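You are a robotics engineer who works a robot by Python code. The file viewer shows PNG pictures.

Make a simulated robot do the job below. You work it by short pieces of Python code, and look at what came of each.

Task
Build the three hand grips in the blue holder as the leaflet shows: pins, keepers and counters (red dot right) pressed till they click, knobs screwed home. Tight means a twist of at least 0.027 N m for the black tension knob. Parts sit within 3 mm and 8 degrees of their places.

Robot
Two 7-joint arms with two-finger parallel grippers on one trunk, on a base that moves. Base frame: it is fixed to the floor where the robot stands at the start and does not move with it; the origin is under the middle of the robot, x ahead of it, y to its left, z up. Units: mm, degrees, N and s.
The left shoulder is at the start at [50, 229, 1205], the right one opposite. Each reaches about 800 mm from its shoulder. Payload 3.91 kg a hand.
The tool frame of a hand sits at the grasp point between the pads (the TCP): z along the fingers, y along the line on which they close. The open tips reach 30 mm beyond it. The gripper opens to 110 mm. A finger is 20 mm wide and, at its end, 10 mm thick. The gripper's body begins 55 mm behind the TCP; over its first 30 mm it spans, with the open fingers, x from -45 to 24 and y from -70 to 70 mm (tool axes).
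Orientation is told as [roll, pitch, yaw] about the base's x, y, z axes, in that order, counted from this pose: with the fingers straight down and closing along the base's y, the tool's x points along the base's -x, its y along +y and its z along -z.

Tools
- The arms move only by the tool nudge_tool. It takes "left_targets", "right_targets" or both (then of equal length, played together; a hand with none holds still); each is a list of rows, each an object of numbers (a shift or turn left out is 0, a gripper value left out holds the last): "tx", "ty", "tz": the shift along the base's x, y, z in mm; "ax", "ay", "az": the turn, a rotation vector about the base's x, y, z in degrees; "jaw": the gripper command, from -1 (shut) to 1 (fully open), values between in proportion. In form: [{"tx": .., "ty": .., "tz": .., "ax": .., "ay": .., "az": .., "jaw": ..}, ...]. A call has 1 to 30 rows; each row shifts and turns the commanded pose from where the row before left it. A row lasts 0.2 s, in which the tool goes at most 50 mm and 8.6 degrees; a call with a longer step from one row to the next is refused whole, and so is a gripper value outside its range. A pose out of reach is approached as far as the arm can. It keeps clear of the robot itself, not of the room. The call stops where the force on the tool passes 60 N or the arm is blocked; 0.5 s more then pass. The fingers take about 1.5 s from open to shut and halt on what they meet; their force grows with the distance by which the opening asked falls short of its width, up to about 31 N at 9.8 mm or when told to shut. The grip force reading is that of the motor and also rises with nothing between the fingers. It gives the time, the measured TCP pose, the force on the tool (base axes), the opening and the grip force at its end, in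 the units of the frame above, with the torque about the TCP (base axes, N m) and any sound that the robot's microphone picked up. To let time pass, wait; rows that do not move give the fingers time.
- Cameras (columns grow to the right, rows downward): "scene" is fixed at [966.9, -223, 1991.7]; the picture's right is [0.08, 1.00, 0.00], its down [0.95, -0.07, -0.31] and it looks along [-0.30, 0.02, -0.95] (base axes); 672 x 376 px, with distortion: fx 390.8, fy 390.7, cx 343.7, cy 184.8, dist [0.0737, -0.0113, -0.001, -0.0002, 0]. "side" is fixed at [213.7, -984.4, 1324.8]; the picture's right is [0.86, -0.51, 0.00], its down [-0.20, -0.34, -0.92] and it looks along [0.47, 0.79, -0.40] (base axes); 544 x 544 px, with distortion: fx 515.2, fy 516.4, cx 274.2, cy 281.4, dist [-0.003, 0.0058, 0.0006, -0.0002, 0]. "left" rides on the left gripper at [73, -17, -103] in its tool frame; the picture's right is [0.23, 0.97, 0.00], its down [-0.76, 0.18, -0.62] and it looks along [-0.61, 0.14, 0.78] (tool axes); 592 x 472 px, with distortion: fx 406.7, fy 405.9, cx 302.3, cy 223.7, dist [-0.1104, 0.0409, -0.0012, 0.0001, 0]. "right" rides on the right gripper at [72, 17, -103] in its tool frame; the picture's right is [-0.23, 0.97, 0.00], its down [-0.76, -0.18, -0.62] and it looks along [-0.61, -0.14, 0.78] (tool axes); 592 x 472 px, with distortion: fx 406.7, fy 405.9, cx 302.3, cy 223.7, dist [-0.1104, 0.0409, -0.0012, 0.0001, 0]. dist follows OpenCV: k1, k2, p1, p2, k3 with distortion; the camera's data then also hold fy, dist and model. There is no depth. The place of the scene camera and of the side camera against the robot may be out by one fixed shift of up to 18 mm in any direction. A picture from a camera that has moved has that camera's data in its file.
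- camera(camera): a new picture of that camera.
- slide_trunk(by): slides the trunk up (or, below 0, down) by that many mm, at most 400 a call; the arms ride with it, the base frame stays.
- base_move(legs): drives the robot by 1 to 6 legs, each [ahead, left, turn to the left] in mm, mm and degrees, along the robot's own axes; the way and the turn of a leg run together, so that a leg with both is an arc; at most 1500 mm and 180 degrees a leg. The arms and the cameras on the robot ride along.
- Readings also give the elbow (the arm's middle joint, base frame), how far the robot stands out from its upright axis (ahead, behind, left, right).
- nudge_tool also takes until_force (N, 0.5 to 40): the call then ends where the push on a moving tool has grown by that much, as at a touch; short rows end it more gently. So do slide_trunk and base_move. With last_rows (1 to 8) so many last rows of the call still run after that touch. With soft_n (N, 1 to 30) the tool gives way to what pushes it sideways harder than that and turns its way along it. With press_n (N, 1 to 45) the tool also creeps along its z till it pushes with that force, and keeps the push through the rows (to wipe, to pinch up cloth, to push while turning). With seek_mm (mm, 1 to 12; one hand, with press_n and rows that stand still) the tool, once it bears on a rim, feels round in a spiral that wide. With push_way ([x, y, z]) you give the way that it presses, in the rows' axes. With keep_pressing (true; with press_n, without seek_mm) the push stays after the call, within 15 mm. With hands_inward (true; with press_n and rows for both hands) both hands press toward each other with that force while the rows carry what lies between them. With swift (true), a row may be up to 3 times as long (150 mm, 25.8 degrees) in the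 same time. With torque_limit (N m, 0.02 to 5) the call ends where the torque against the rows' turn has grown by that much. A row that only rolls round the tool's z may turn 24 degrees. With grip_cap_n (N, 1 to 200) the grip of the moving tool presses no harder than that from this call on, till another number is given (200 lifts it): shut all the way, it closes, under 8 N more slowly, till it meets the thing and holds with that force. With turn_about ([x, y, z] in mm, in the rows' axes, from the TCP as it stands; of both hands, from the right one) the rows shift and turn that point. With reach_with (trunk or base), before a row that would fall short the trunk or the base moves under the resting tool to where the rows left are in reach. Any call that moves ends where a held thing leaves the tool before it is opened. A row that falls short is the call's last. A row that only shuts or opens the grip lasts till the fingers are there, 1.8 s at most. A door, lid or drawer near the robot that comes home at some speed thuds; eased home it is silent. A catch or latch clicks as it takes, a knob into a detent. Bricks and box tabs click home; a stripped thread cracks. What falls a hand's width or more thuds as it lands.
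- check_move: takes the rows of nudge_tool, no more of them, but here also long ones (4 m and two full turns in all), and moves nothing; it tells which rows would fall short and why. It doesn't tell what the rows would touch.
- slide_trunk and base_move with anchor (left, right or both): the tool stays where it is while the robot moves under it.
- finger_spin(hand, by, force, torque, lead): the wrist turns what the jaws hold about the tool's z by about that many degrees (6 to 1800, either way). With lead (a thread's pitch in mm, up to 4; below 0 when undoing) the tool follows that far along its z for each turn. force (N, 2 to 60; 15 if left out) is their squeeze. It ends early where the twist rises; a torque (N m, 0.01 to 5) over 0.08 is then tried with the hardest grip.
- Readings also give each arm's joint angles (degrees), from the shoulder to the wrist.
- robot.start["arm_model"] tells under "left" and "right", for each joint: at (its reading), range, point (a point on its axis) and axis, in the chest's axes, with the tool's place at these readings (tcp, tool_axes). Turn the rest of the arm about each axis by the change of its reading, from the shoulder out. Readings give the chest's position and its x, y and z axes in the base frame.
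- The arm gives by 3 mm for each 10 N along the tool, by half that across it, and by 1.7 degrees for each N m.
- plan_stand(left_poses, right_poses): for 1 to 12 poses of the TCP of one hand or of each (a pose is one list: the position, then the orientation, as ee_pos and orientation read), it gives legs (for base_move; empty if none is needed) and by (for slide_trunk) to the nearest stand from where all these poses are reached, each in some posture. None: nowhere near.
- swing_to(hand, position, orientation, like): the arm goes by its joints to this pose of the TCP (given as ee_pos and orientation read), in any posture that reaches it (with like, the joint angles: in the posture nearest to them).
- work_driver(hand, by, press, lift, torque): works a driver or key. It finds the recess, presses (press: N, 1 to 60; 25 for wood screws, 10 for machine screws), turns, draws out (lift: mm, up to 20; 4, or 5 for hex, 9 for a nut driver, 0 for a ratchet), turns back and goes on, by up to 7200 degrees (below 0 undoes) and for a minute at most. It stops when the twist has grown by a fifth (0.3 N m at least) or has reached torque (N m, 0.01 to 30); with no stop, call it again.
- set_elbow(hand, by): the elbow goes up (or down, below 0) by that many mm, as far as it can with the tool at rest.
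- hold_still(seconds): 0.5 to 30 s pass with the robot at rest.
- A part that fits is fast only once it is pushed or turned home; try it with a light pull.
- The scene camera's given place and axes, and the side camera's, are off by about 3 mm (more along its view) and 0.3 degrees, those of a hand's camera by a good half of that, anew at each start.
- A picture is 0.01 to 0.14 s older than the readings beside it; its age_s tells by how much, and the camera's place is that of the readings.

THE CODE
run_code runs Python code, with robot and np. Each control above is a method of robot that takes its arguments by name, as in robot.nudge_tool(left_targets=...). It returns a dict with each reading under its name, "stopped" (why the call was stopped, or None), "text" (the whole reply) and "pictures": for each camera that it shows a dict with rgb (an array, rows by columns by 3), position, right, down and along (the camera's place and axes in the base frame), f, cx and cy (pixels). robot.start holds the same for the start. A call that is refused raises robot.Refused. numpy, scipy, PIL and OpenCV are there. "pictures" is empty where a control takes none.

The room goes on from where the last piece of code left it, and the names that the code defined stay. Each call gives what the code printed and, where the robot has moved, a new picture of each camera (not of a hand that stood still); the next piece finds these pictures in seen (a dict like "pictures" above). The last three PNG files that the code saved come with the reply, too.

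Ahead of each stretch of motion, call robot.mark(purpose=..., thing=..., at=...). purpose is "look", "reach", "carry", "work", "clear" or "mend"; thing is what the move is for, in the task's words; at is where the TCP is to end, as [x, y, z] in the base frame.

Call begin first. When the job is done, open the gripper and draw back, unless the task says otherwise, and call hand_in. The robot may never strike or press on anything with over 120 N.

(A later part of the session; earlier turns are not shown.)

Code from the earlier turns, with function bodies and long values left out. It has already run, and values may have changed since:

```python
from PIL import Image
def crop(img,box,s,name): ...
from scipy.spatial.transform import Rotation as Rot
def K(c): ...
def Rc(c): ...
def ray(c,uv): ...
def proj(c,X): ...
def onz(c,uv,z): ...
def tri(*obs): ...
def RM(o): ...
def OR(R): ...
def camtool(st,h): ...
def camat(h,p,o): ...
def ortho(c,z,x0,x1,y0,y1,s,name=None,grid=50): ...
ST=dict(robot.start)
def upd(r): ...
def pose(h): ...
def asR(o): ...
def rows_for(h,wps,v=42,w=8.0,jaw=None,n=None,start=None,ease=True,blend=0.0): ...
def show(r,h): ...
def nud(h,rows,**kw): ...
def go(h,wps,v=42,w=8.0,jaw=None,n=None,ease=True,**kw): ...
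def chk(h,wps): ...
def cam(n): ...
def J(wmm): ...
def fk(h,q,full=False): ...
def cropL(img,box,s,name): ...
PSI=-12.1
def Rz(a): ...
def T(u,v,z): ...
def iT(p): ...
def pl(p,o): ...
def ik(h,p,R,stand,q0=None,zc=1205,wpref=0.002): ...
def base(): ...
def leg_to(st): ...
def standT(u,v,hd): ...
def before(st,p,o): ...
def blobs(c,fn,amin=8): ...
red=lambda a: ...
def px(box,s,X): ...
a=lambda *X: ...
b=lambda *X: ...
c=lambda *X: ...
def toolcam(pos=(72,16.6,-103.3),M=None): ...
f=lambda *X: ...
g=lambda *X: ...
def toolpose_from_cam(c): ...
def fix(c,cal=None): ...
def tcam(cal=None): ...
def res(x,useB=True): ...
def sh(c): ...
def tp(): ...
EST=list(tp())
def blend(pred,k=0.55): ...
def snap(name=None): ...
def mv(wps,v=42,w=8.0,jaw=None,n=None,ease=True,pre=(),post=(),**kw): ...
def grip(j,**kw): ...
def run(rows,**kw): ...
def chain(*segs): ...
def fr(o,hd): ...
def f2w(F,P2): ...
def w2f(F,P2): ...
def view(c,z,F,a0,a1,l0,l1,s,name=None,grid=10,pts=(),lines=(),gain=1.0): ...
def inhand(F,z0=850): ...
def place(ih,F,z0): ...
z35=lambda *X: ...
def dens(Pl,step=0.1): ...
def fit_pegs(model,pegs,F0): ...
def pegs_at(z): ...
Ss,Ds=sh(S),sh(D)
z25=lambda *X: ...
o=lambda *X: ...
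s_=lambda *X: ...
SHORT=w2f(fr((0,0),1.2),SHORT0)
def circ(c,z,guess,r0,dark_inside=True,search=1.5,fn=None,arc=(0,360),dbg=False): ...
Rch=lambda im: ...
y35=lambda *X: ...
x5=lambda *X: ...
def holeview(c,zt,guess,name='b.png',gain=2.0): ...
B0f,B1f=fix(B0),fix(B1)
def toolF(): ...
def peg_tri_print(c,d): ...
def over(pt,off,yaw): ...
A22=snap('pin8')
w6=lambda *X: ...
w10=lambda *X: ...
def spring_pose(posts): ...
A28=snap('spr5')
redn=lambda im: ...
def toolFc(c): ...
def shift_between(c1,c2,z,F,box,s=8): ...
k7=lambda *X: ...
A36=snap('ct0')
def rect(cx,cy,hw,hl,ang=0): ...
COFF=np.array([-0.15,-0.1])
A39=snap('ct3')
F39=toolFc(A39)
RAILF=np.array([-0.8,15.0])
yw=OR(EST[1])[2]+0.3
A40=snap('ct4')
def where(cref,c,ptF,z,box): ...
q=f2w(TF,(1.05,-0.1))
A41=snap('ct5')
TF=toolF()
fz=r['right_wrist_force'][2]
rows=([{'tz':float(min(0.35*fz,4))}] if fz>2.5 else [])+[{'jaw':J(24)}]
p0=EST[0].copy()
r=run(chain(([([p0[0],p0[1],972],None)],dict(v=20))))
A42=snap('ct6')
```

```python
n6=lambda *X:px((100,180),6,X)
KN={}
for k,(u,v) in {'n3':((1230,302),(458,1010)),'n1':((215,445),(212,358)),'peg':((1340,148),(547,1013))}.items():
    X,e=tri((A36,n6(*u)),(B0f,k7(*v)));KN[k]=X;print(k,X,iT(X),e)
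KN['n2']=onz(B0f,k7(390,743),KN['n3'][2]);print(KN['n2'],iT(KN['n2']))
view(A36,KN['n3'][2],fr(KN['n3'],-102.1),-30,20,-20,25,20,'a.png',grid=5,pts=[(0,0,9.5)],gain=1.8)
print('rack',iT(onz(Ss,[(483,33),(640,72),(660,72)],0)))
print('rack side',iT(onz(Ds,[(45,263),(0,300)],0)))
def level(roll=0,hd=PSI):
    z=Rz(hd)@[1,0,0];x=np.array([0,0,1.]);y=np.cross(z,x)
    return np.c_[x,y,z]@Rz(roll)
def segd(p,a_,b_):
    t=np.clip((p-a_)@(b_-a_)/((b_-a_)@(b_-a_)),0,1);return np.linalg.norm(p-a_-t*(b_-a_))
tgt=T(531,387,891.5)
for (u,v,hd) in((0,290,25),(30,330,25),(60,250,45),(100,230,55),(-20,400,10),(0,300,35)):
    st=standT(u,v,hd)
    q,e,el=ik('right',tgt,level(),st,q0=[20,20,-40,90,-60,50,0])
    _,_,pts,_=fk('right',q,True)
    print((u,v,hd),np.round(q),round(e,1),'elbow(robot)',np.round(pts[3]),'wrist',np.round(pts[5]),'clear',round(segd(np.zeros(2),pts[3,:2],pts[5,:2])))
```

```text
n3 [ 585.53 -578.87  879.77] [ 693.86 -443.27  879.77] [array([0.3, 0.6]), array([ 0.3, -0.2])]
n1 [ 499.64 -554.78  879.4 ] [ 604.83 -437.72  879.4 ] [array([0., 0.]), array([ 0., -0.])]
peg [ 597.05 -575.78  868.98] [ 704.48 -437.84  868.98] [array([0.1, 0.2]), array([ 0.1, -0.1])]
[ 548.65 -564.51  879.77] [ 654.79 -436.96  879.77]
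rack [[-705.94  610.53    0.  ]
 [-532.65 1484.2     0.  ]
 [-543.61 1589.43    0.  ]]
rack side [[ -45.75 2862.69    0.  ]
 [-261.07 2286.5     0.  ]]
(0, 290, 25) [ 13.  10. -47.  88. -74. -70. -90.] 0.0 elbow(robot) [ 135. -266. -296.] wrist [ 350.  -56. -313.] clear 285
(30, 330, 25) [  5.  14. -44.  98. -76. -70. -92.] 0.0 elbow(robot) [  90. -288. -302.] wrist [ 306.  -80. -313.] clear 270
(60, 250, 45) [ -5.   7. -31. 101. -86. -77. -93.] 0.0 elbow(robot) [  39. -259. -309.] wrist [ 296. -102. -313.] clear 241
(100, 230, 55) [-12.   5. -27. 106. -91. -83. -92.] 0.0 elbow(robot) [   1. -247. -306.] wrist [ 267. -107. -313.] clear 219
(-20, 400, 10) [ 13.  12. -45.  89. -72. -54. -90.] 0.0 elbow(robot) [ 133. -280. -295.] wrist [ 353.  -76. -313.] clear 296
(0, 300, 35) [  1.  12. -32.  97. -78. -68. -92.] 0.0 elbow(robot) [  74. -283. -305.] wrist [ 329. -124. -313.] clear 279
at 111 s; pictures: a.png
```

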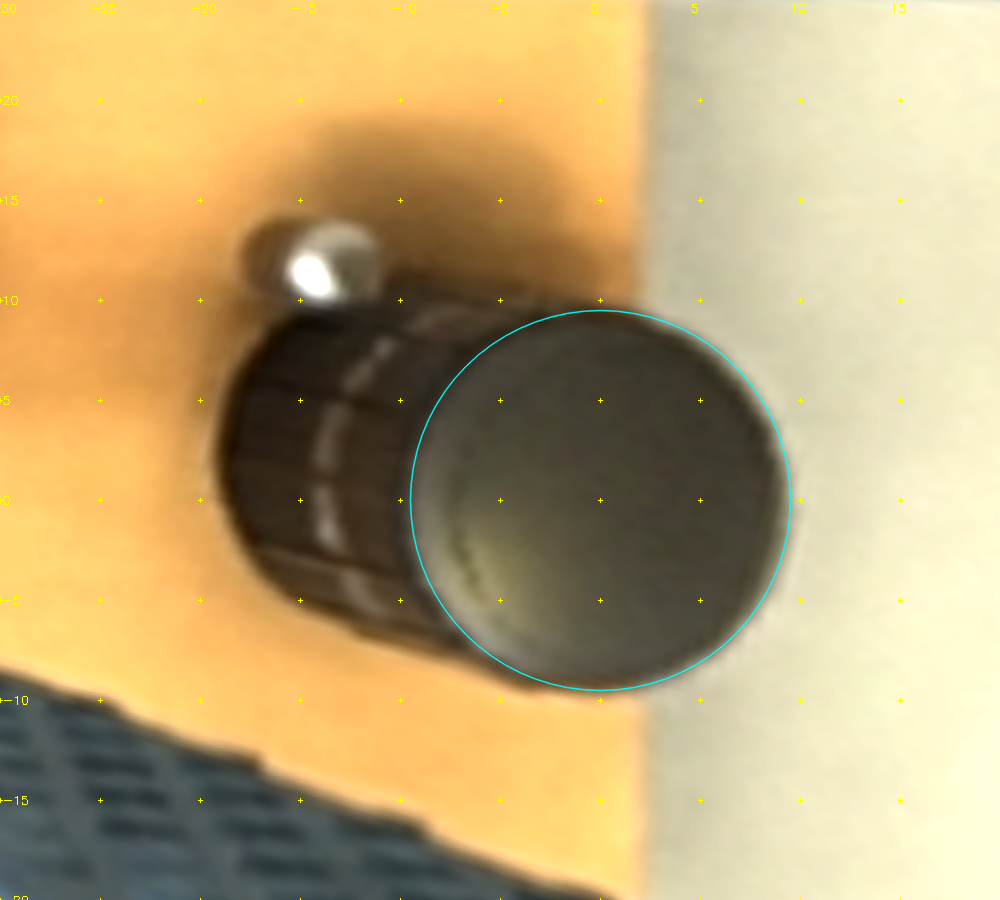

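```python
robot.mark(purpose='reach',thing='knob',at=[586,-579,901])
r=mv([([690,-100,975],[0,0,-115]),([625,-450,965],[0,0,-175]),([586.3,-578.5,935],[0,0,-192.1])],jaw=J(34))
A43=snap('kn0');TF=toolF()
view(A43,879.3,TF,-22,22,-16,25,22,'a.png',grid=5,pts=[(0,0,9.5)],gain=1.6);
```

```text
right t 115.5 pos [588.0, -580.5, 934.9] ori [-0.1, 0.0, 167.8] F [0.7, 0.3, -0.4] M [-0.01, -0.01, 0.03] w 34.5 gf 0.1 stop None
    right joints allow a turn about the tool's z of: [200.0, -150.0]
    est [ 587.15 -579.7   934.94] [ -0.05  -0.03 167.87] err [ 0.85 -1.2  -0.06] q [74.5, 121.3, -102.6, 79.4, -76.3, 66.4, -21.1]
at 115 s; pictures: scene, right, side, a.png
```

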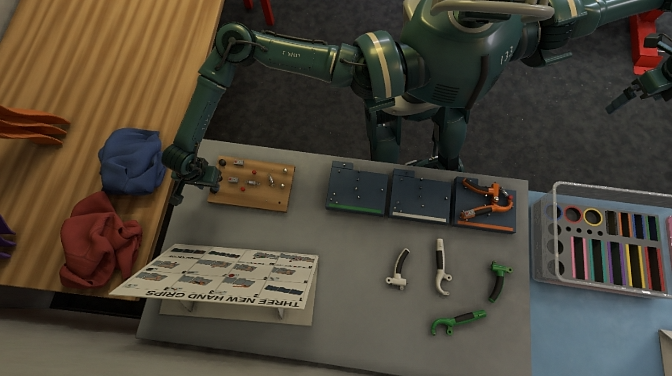

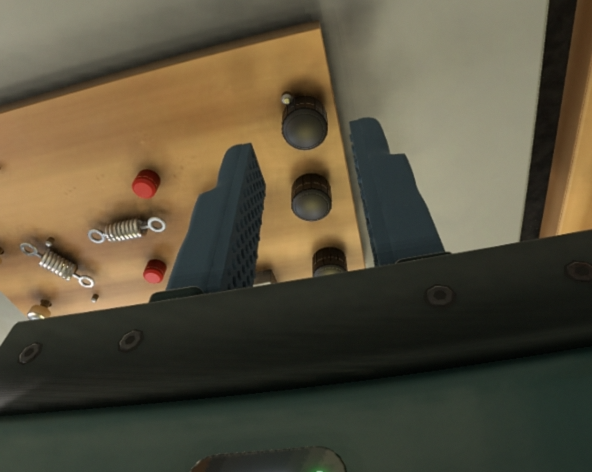

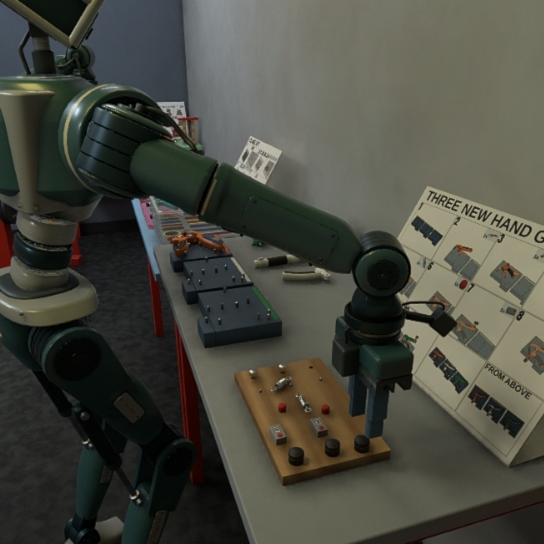

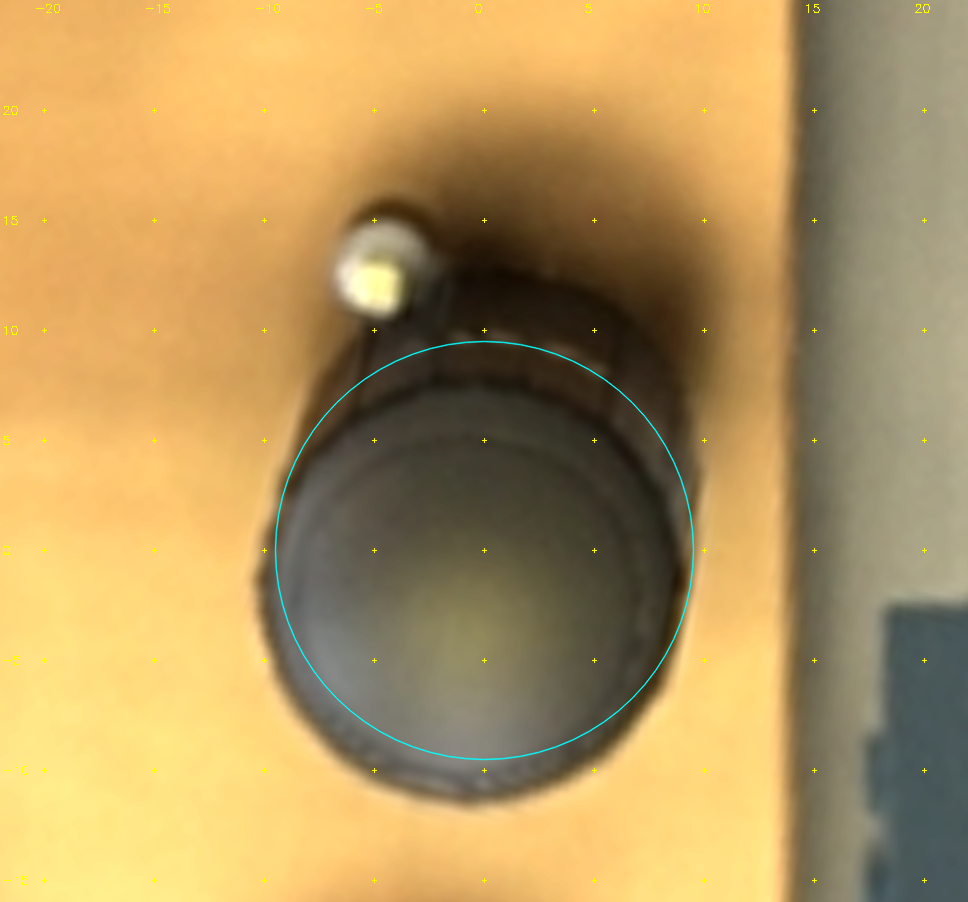

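```python
def knobc(c,z,guess):
    F=toolFc(c);return circ(c,z,guess,9.5,fn=Rch,arc=(F[2]+165,F[2]+345),search=2.0)
k0=knobc(A43,879.3,f2w(TF,(-0.8,-1.9)));print(w2f(TF,k0[0]),k0)
r=mv([([k0[0][0],k0[0][1],900.7],[0,0,167.9])],v=14)
A44=snap('kn1');TF=toolF()
for z in(878,879.3,880.5):
    k1=knobc(A44,z,EST[0][:2]);k0=knobc(A43,z,EST[0][:2]);print(z,w2f(TF,k1[0]),k1,k0)
view(A44,879.3,TF,-22,22,-16,25,22,'a.png',grid=5,pts=[(0,0,9.5)],gain=1.8);
```

```text
[-0.63 -1.88] (array([ 585.45, -578.69]), np.float64(9.652086065649755), 0.02774892523959327)
right t 116.7 pos [585.8, -578.0, 900.7] ori [0.0, 0.0, 167.8] F [0.0, 0.3, 0.2] M [-0.03, -0.03, -0.02] w 34.5 gf 0.0 stop None
    right joints allow a turn about the tool's z of: [200.0, -150.0]
    est [ 585.53 -578.33  900.67] [  0.02  -0.02 167.82] err [ 0.08  0.36 -0.03] q [75.9, 118.9, -109.5, 77.9, -75.0, 60.8, -21.5]
878 [ 0.63 -0.85] (array([ 584.56, -578.76]), np.float64(9.76652621849577), 0.028464826376425556) (array([ 584.89, -578.42]), np.float64(9.73369424671116), 0.03545682891403068)
879.3 [ 0.78 -0.11] (array([ 585.26, -579.07]), np.float64(9.662213944439534), 0.03292531292393441) (array([ 585.44, -578.69]), np.float64(9.651819792513178), 0.03939255407339548)
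880.5 [0.93 0.6 ] (array([ 585.92, -579.37]), np.float64(9.575196639945638), 0.026983951181882126) (array([ 585.97, -578.93]), np.float64(9.582503325609018), 0.02717476654969797)
at 117 s; pictures: scene, right, side, a.png
```

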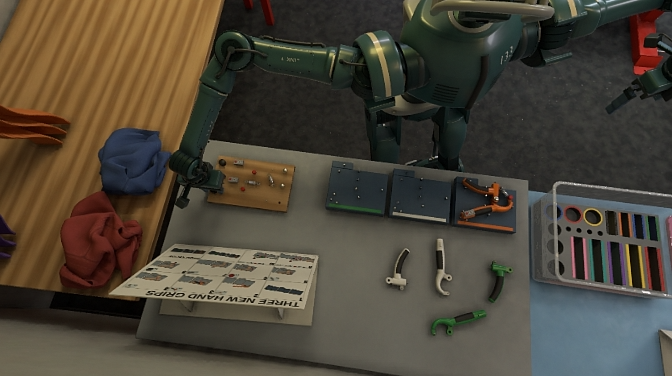

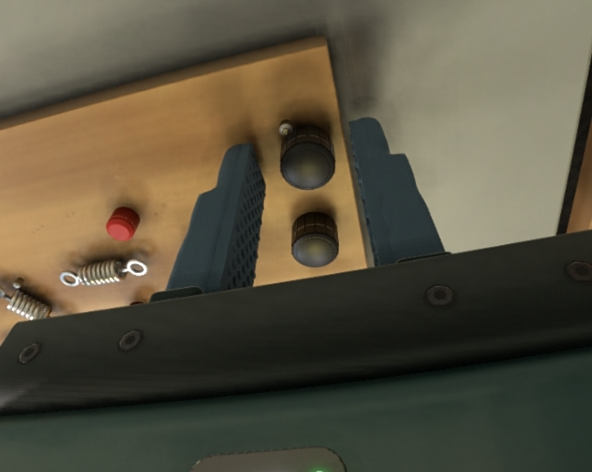

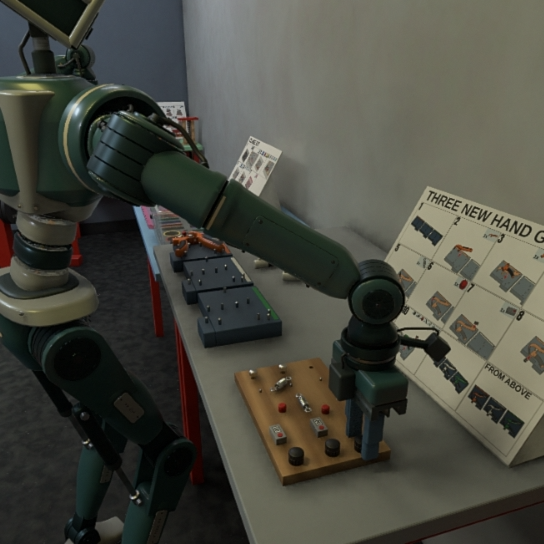

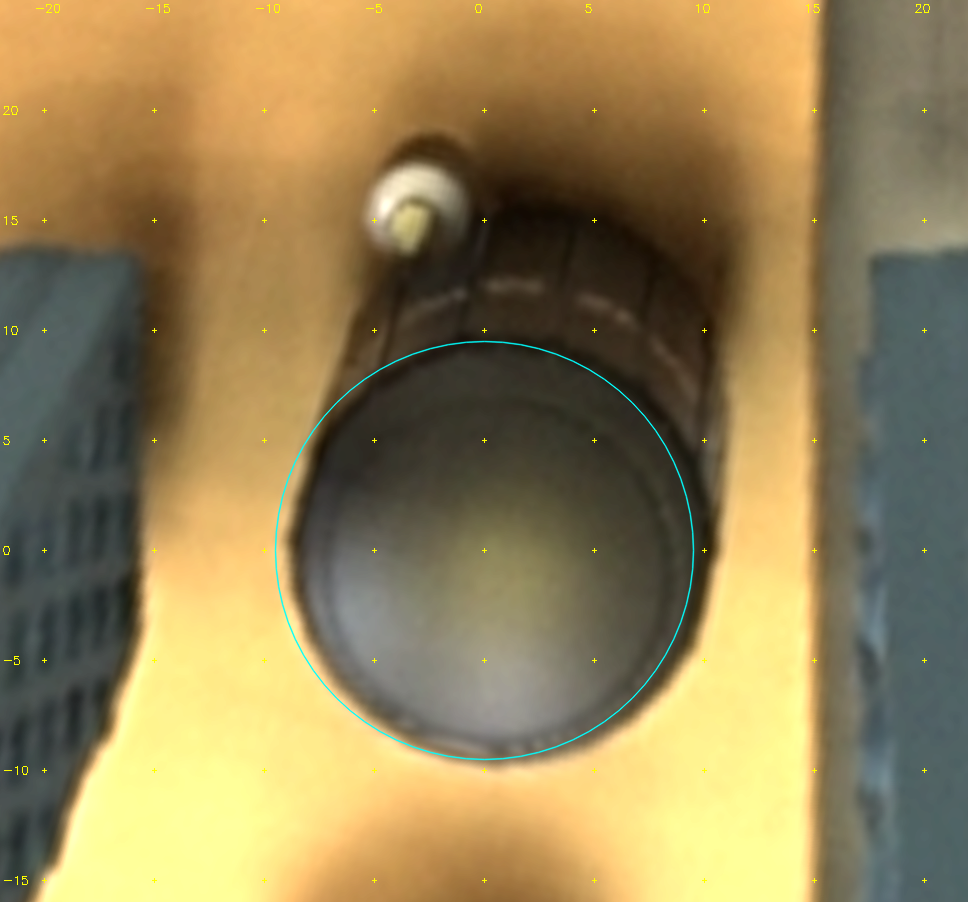

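```python
d=f2w(fr((0,0),TF[2]),(0.8,0.0))
r=run([{'tx':float(d[0]),'ty':float(d[1])},{'jaw':-1.0}])
A45=snap('kn2');TF=toolF();ZG=EST[0][2]
view(A45,879.3,TF,-22,22,-16,25,22,'a.png',grid=5,pts=[(0,0,9.6)],gain=1.8)
K1=standT(20,300,28)
pre=T(531-70,387,900)
print(K1,leg_to(K1),pre,OR(level()))
st=K1
for p in([560,-150,1000],[620,-60,1000]):
    pw=Rz(K1[2]-base()[2])@(np.array(p,float)-[base()[0],base()[1],0])+[K1[0],K1[1],0];print(p,'->',pw,iT(pw))
print(ik('right',pre,level(),K1,q0=[20,20,-40,90,-60,-50,-90]))
```

```text
right t 117.6 pos [586.1, -578.9, 901.8] ori [0.0, 0.0, 167.8] F [-0.2, 0.4, 0.3] M [-0.03, -0.02, -0.02] w 18.8 gf 30.7 stop None
    right joints allow a turn about the tool's z of: [200.0, -150.0]
    est [ 585.65 -579.29  901.16] [ -0.01  -0.05 167.82] err [ 0.29 -0.18  0.49] q [75.9, 118.8, -109.5, 77.6, -74.9, 60.8, -21.7]
solution.py:74: UserWarning: Gimbal lock detected. Setting third angle to zero since it is not possible to uniquely determine all angles.
[np.float64(82.44123360631866), np.float64(289.1425997695054), 15.9] [-208.51736784447587, 251.565752675482, 3.200000000000001] [531.88 281.77 900.  ] [-167.9   90.     0. ]
[560, -150, 1000] -> [ 309.29   54.54 1000.  ] [ 290.99  118.16 1000.  ]
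[620, -60, 1000] -> [ 364.17  147.75 1000.  ] [ 325.11  220.8  1000.  ]
(array([ -0.39,   9.31, -47.56, 101.61, -82.93, -76.47, -94.56]), np.float64(0.0009024015678304299), array([214.07,  51.53, 896.65]))
at 118 s; pictures: scene, right, side, a.png
```

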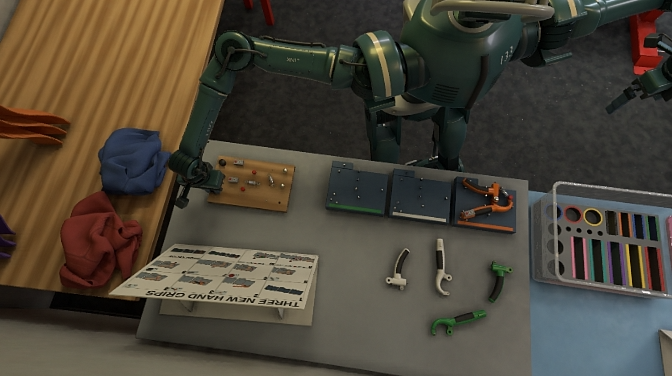

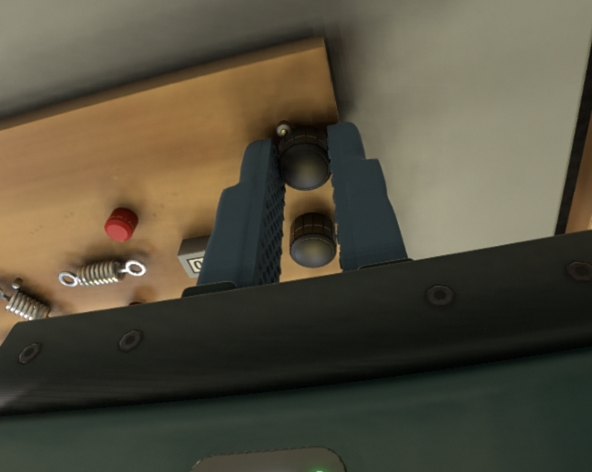

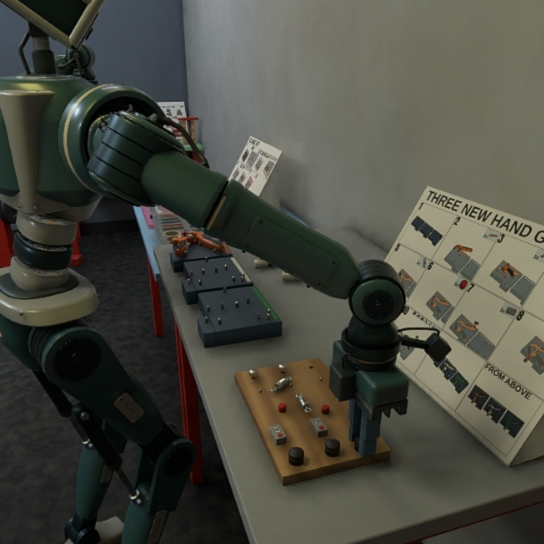

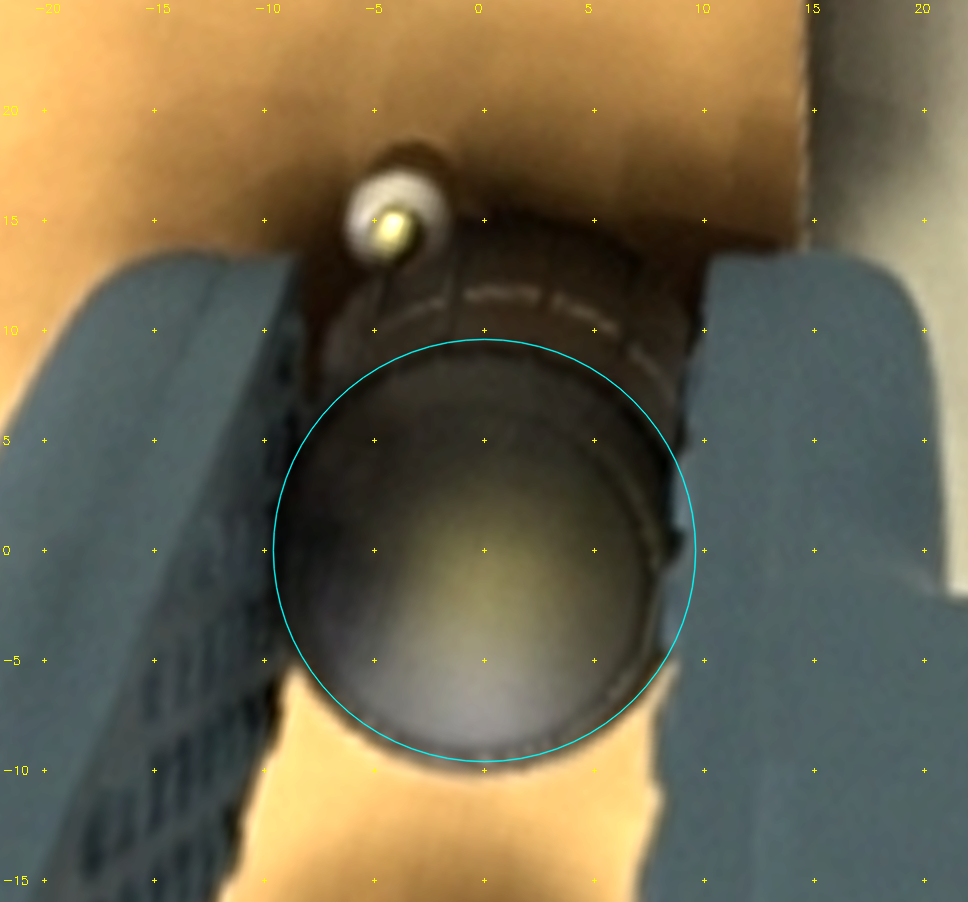

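```python
KFACE=ZG-865.5;print(KFACE)
robot.mark(purpose='carry',thing='knob',at=[float(x) for x in T(529,387,891.5)])
p0=EST[0].copy()
r=mv([([p0[0],p0[1],930],None),([670,-330,985],[0,0,-170]),([690,-120,1000],[0,0,-140])])
r=upd(robot.base_move(legs=[leg_to(K1)]));show(r,'right');print(base(),iT(list(base()[:2])+[0]));EST[:]=list(tp())
def sim_swing(q1,n=10):
    q0=np.array(ST['right_joint angles']);b=base();ch=np.array(ST['chest position'])
    for t in np.linspace(0,1,n+1):
        q=q0+t*(np.array(q1)-q0);p,R,pts,_=fk('right',q,True);W=lambda x:iT(Rz(b[2])@x+ch)
        print(round(t,1),'tip',np.round(W(p+R@[0,0,36])),'cam',np.round(W(p+R@[72,16,-103])),'wrist',np.round(W(pts[5])),'elbow',np.round(W(pts[3])))
pre=T(445,380,930)
q1,e,el=ik('right',pre,level(),base(),q0=[20,20,-40,90,-60,-50,-90],zc=ST['chest position'][2]);print(q1,e,ST['right_joint angles'])
sim_swing(q1)
```

```text
35.65808219568464
right t 120.9 pos [689.3, -119.4, 1000.0] ori [0.2, 0.3, -139.8] F [0.2, -1.3, 0.0] M [0.01, -0.01, 0.01] w 18.8 gf 31.0 stop None
    right joints allow a turn about the tool's z of: [140.0, -200.0]
    est [ 689.64 -119.58 1000.33] [   0.12    0.14 -139.87] err [-0.36  0.42  0.33] q [68.1, 81.3, -70.9, 140.4, -94.4, 90.7, 30.7]
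right t 124.0 pos [436.0, 98.4, 1000.0] ori [0.2, 0.3, -136.4] F [-0.3, -0.8, 0.1] M [0.01, 0.0, 0.01] w 18.8 gf 30.6 stop None
[ 77.6 295.8  15.9] [ 13.87 305.49   0.  ]
[  -3.89    9.34  -45.72  109.37  -83.6   -75.22 -100.29] 0.00044100112940775735 [68.1, 81.4, -70.9, 140.4, -94.3, 90.6, 30.6]
0.0 tip [406. 190. 965.] cam [ 459.  240. 1104.] wrist [ 405.  189. 1191.] elbow [ 367. -109. 1188.]
0.1 tip [386. 281. 951.] cam [ 440.  300. 1098.] wrist [ 410.  214. 1166.] elbow [ 388.  -86. 1163.]
0.2 tip [359. 366. 958.] cam [ 419.  347. 1103.] wrist [ 411.  239. 1138.] elbow [ 402.  -62. 1131.]
0.3 tip [339. 439. 985.] cam [ 403.  376. 1114.] wrist [ 406.  262. 1109.] elbow [ 405.  -38. 1095.]
0.4 tip [ 334.  495. 1022.] cam [ 394.  390. 1123.] wrist [ 396.  285. 1079.] elbow [ 399.  -15. 1056.]
0.5 tip [ 349.  529. 1060.] cam [ 391.  392. 1124.] wrist [ 381.  306. 1049.] elbow [ 382.    7. 1017.]
0.6 tip [ 384.  541. 1084.] cam [ 389.  386. 1113.] wrist [ 363.  325. 1021.] elbow [356.  27. 981.]
0.7 tip [ 430.  529. 1085.] cam [ 384.  378. 1093.] wrist [340. 342. 995.] elbow [321.  45. 949.]
0.8 tip [ 472.  495. 1056.] cam [ 375.  372. 1066.] wrist [315. 357. 970.] elbow [278.  62. 924.]
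0.9 tip [ 495.  445. 1001.] cam [ 361.  369. 1036.] wrist [287. 371. 949.] elbow [230.  79. 906.]
1.0 tip [484. 383. 930.] cam [ 345.  367. 1002.] wrist [258. 383. 930.] elbow [179.  94. 898.]
at 124 s; pictures: scene, right, left, side
```

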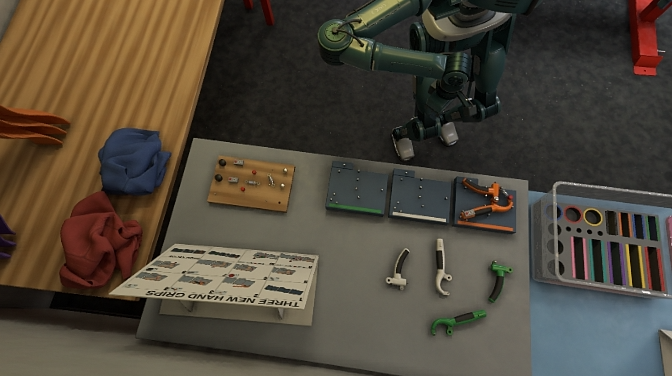

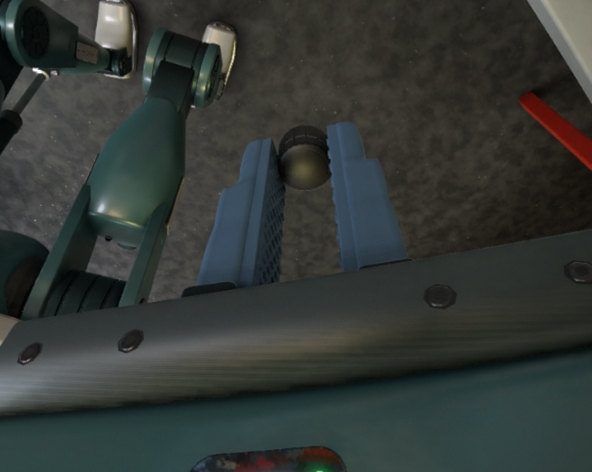

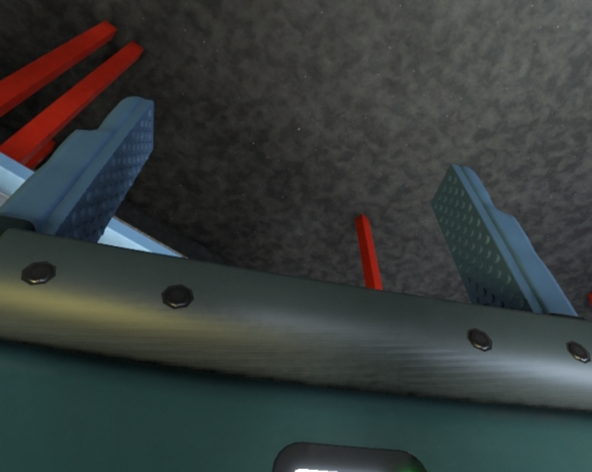

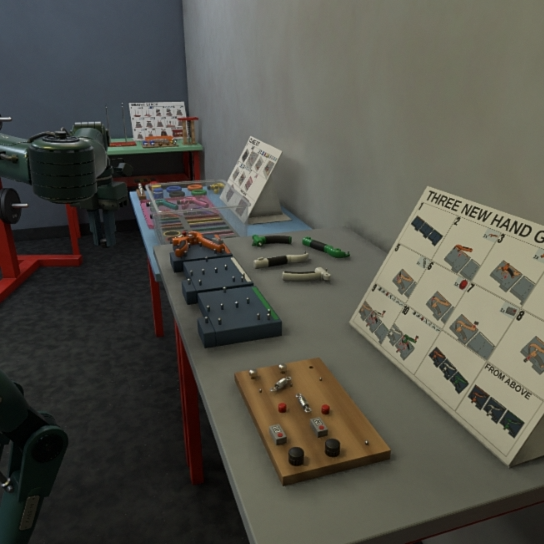

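```python
import warnings;warnings.filterwarnings('ignore')
print(np.abs(RM(OR(level()))-level()).max())
rows=rows_for('right',[(pre,level())],start=tuple(EST));print(len(rows))
print(robot.check_move(right_targets=rows)['text'])
for roll in(-45,45,90):
    rows=rows_for('right',[(pre,level(roll))],start=tuple(EST));print(roll,len(rows),robot.check_move(right_targets=rows[:30])['text'])
```

```text
3.0531133177191805e-16
14
right hand would fall short: row 2, 3, 4, 5, 6, 7, 8, 9, 10, 11, 12, 13, 14 (row 2: joint 4 at its end (1 is at the shoulder); short by 7.0 mm and 4.0 degrees; another posture of the arm reaches the last pose; with reach_with the robot looks for a place from which the rows are in reach)
-45 13 right hand would fall short: row 2, 3, 4, 5, 6, 7, 8, 9, 10, 11, 12 (row 2: joint 4 at its end (1 is at the shoulder); short by 7.0 mm and 3.0 degrees; another posture of the arm reaches the last pose; with reach_with the robot looks for a place from which the rows are in reach)
45 17 right hand would fall short: row 3, 4, 5, 6, 7, 8, 9, 10, 11, 12, 13, 14, 15, 16, 17 (row 3: joint 4 at its end (1 is at the shoulder); short by 13.0 mm and 8.0 degrees; another posture of the arm reaches the last pose; with reach_with the robot looks for a place from which the rows are in reach)
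90 21 right hand would fall short: row 4, 5, 6, 7, 8, 9, 10, 11, 12, 13, 14, 15, 16, 17, 18, 19, 21 (row 4: joint 4 at its end (1 is at the shoulder); short by 7.0 mm and 6.0 degrees; another posture of the arm reaches the last pose; with reach_with the robot looks for a place from which the rows are in reach)
at 124 s; pictures: scene, side
```

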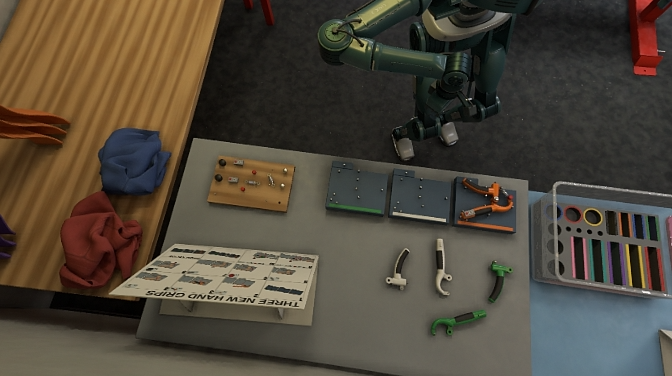

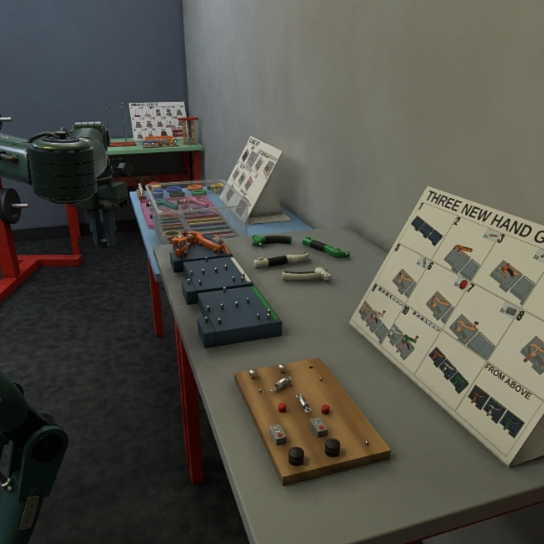

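```python
pre=T(468,387,900)
q1,e,el=ik('right',pre,level(),base(),q0=q1,zc=ST['chest position'][2]);print(q1)
r=upd(robot.swing_to(hand='right',position=[float(x) for x in pre],orientation=[float(x) for x in OR(level())],like=[float(x) for x in q1]))
print(r['text']);EST[:]=list(tp());print(iT(EST[0]),Rot.from_matrix(EST[1]@level().T).as_rotvec(degrees=True))
A46=snap('kn3')
cropL(np.clip(A46['rgb']*1.3,0,255).astype(np.uint8),(150,0,450,220),5,'a.png')
```

```text
[ -0.39   9.79 -45.34 101.4  -82.23 -74.31 -94.27]
Traceback (most recent call last):
  File "code77", line 4, in <module>
    r=upd(robot.swing_to(hand='right',position=[float(x) for x in pre],orientation=[float(x) for x in OR(level())],like=[float(x) for x in q1]))
          ~~~~~~~~~~~~~~^^^^^^^^^^^^^^^^^^^^^^^^^^^^^^^^^^^^^^^^^^^^^^^^^^^^^^^^^^^^^^^^^^^^^^^^^^^^^^^^^^^^^^^^^^^^^^^^^^^^^^^^^^^^^^^^^^^^^^^
Refused: it found no way there; nothing moved
at 124 s; pictures: scene, side
```

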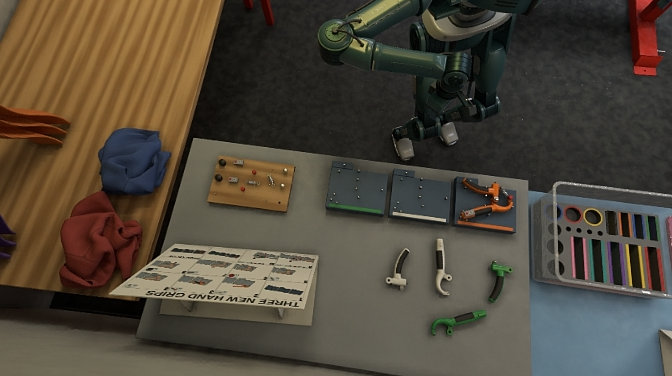

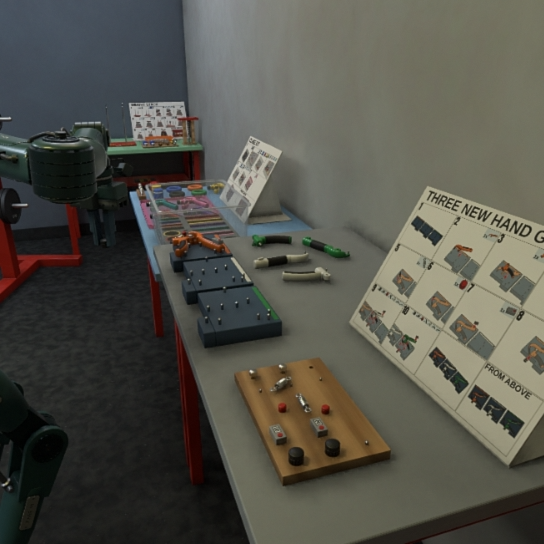

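```python
def jpath(qs,n=12):
    """poses along joint-space lines through qs, pinned to the present estimate at the start"""
    b=base();ch=np.array(ST['chest position']);qs=[np.array(ST['right_joint angles'])]+[np.array(q,float) for q in qs]
    out=[]
    for qa,qb in zip(qs[:-1],qs[1:]):
        for t in np.linspace(0,1,n+1)[1:]:
            p,R=fk('right',qa+t*(qb-qa));out.append((Rz(b[2])@p+ch,Rz(b[2])@R))
    return out
def ckrows(wps,**o):
    rows=rows_for('right',wps,start=tuple(EST),**o)
    rr=rows if len(rows)<=30 else rows_for('right',wps,start=tuple(EST),n=30,ease=False)
    return rows,robot.check_move(right_targets=rr)['text']
wps=jpath([q1]);wps[-1]=(pre,level())
rows,t=ckrows(wps);print(len(rows),t)
# wrist straight, hand turned on the shortest arc
w0=EST[0]-190*EST[1][:,2]
for roll in(0,45,90,135,180):
  for lead in(0,0.4):
    Rt=level(roll);w1=pre-190*Rt[:,2];rv=Rot.from_matrix(Rt@EST[1].T).as_rotvec()
    wps=[]
    for t in np.linspace(0,1,9)[1:]:
        R=Rot.from_rotvec(rv*t**(1-lead)).as_matrix()@EST[1];wps.append((w0+t*(w1-w0)+190*R[:,2],R))
    rows,t=ckrows(wps);print(roll,lead,len(rows),t[:200])
```

```text
28 every row is in reach
0 0 14 right hand would fall short: row 13, 14 (row 13: joint 3, 6 at its end (1 is at the shoulder); short by 8.0 mm and 7.0 degrees; another posture of the arm reaches the last pose; with reach_with the ro
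0 0.4 14 right hand would fall short: row 13, 14 (row 13: joint 3, 6 at its end (1 is at the shoulder); short by 22.0 mm and 7.0 degrees; another posture of the arm reaches the last pose; with reach_with the r
45 0 17 right hand would fall short: row 8, 9, 10, 11, 12, 13, 14, 15, 16 (row 8: joint 5 at its end (1 is at the shoulder); short by 13.0 mm and 5.0 degrees; another posture of the arm reaches the last pose;
45 0.4 17 right hand would fall short: row 9, 10, 11, 12, 13, 14, 15, 16, 17 (row 9: joint 5 at its end (1 is at the shoulder); short by 10.0 mm and 5.0 degrees; another posture of the arm reaches the last pose
90 0 21 right hand would fall short: row 10, 11, 12, 13, 14, 15, 16, 17, 18, 19, 20, 21 (row 10: joint 5 at its end (1 is at the shoulder); short by 14.0 mm and 7.0 degrees; another posture of the arm reaches
90 0.4 21 right hand would fall short: row 11, 12, 13, 14, 15, 16, 17, 18, 19, 20, 21 (row 11: joint 5 at its end (1 is at the shoulder); short by 9.0 mm and 6.0 degrees; another posture of the arm reaches the 
135 0 23 right hand would fall short: row 16, 17, 18, 19, 20, 21, 22 (row 16: joint 3, 6 at its end (1 is at the shoulder); short by 15.0 mm and 7.0 degrees; another posture of the arm reaches the last pose; w
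135 0.4 23 right hand would fall short: row 15, 16, 17, 18, 19, 20, 21, 22 (row 15: joint 3, 6 at its end (1 is at the shoulder); short by 16.0 mm and 8.0 degrees; another posture of the arm reaches the last pos
180 0 19 right hand would fall short: row 15, 16, 17, 18, 19 (row 15: joint 3, 6 at its end (1 is at the shoulder); short by 11.0 mm and 4.0 degrees; another posture of the arm reaches the last pose; with reac
180 0.4 19 right hand would fall short: row 15, 16, 17, 18, 19 (row 15: joint 3, 6 at its end (1 is at the shoulder); short by 19.0 mm and 6.0 degrees; another posture of the arm reaches the last pose; with reac
at 124 s; pictures: scene, side
```

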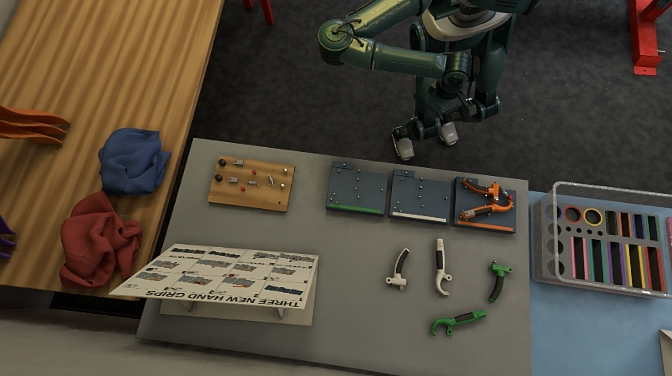

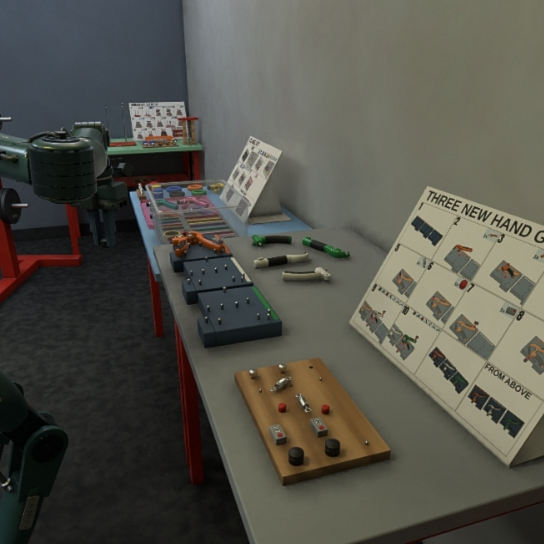

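```python
wps=jpath([q1]);wps[-1]=(pre,level())
rows,t=ckrows(wps)
r=run(rows);print(r['right_elbow'],iT(EST[0]),Rot.from_matrix(EST[1]@level().T).as_rotvec(degrees=True))
A46=snap('kn3')
cropL(np.clip(A46['rgb']*1.3,0,255).astype(np.uint8),(150,0,450,220),5,'a.png')
```

```text
right t 130.5 pos [537.8, 277.8, 899.5] ori [78.0, 89.7, -114.3] F [0.4, 0.1, 0.4] M [0.01, 0.01, -0.02] w 18.8 gf 31.1 stop None
    right joints allow a turn about the tool's z of: [260.0, -90.0]
    est [538.33 278.84 899.58] [  70.6    89.83 -121.56] err [-0.39 -1.46 -0.42] q [8.5, 17.5, -57.8, 102.0, -73.4, -86.6, -91.9]
[263.5, 28.7, 910.1] [467.92 385.49 899.58] [-0.15  0.09 -0.07]
at 130 s; pictures: scene, right, side, a.png
```

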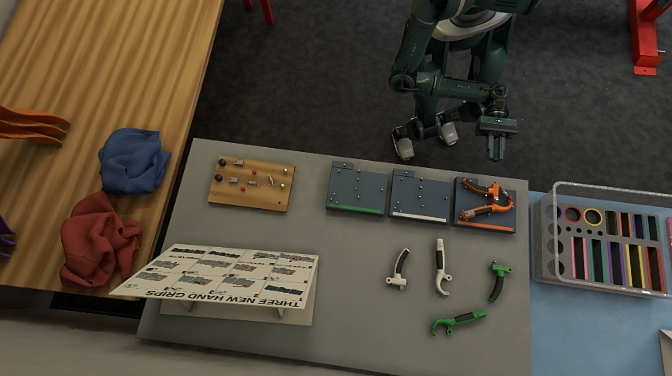

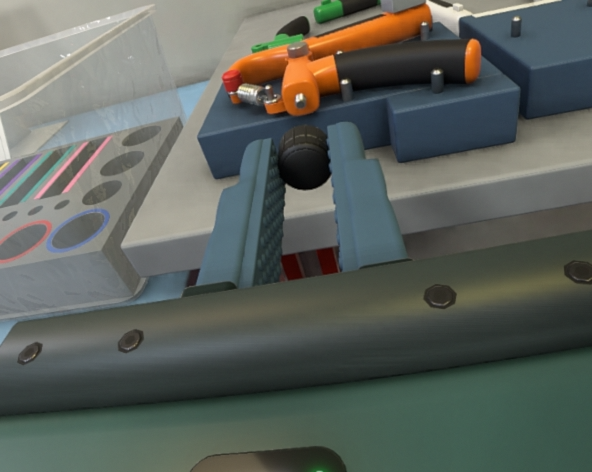

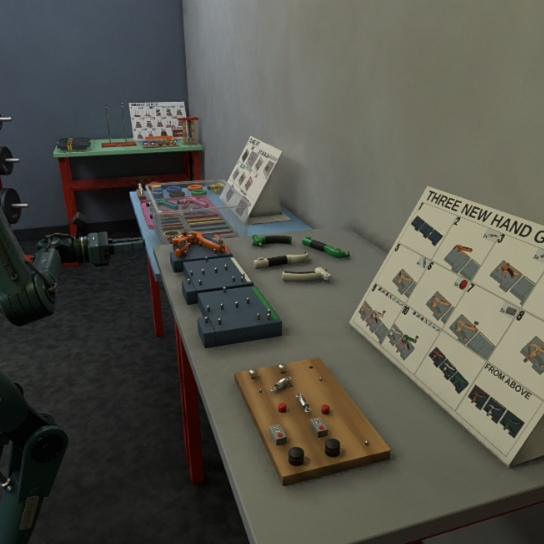

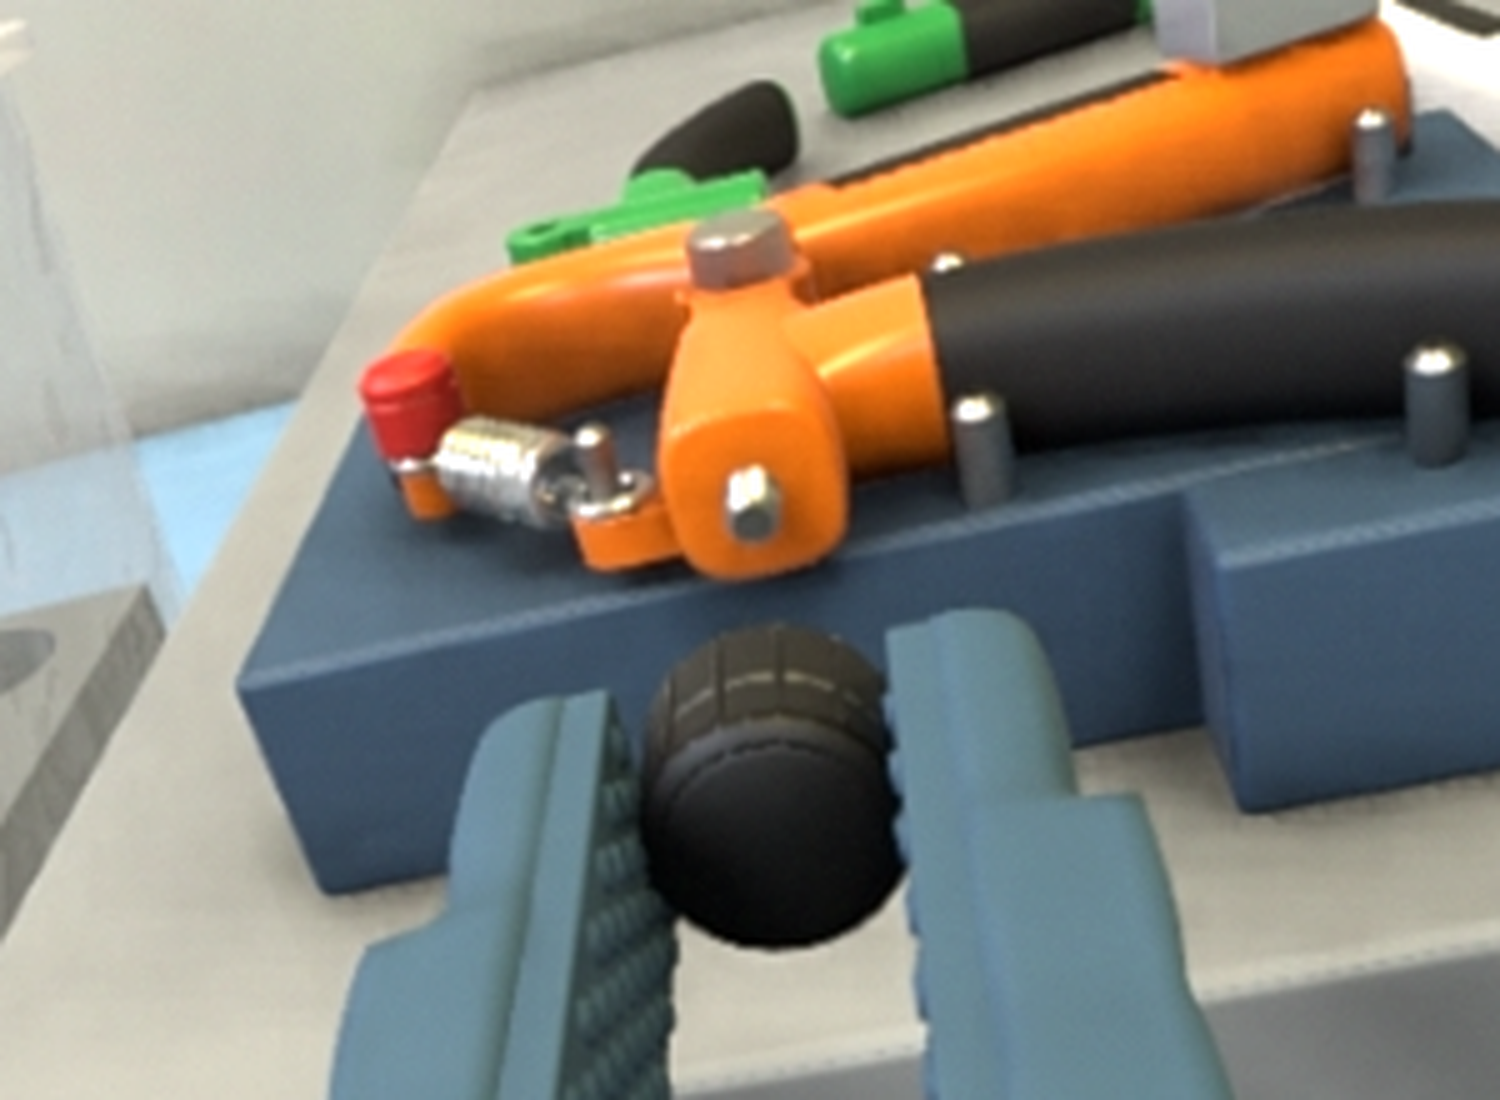

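```python
def tview(c,depth,y0,y1,x0,x1,s,name=None,grid=2,pts=(),gain=1.0):
    """view on the plane at tool z = depth; right = tool y, up = tool x"""
    p,R=c['tp'];d=dict(c);Q=np.array([[0,1,0],[1,0,0],[0,0,-1.]])
    d['position']=Q@R.T@(c['position']-p);M=Rc(c)@R@Q.T;d['right'],d['down'],d['along']=M
    return view(d,-depth,fr((0,0),0),y0,y1,x0,x1,s,name,grid,pts,gain=gain),d
def onu(c,uv,u):
    o=iT(c['position']);d=iT(ray(c,uv));return o+d*(u-o[0])/d[0]
print('tip',onu(A46,x5(755,517),564.8),'face',onu(A46,x5(750,490),570.5))
X,e=tri((A46,x5(594,432)),(A22,w6(845,962)));print('post',iT(X),e)
X,e=tri((A46,x5(738,232)),(A22,w6(928,535)));print('pin',iT(X),e)
X,e=tri((A46,x5(755,517)),(A28,px((180,20),6,(764,1072))));print('stud',iT(X),e)
view(A22,891.5,fr((686.9,248.7),-102.1),-25,30,-62,12,14,'a.png',grid=5,lines=[SHORT])
dep=564.8-iT(EST[0])[0]
i1,_=tview(A46,dep,-16,16,-24,8,22);i2,_=tview(A46,dep+5.7,-16,16,-24,8,22);Image.fromarray(np.hstack([i1,i2])).save('b.png')
i1,_=tview(A46,KFACE-14,-14,14,-14,20,22,pts=[(0,0,9.6)],gain=2);i2,_=tview(A46,KFACE,-14,14,-14,20,22,pts=[(0,0,9.6)],gain=2);Image.fromarray(np.hstack([i1,i2])).save('c.png')
```

```text
tip [564.8  388.68 893.2 ] face [570.5  389.04 893.98]
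post [580.83 403.87 900.09] [array([ 1.8, -0.1]), array([-1.7,  0.7])]
pin [619.81 387.15 907.39] [array([ 0.7, -0.1]), array([-0.9,  0.3])]
stud [565.52 388.26 893.08] [array([ 0.9, -0.5]), array([-0.9, -0.4])]
at 130 s; pictures: a.png, b.png, c.png
```

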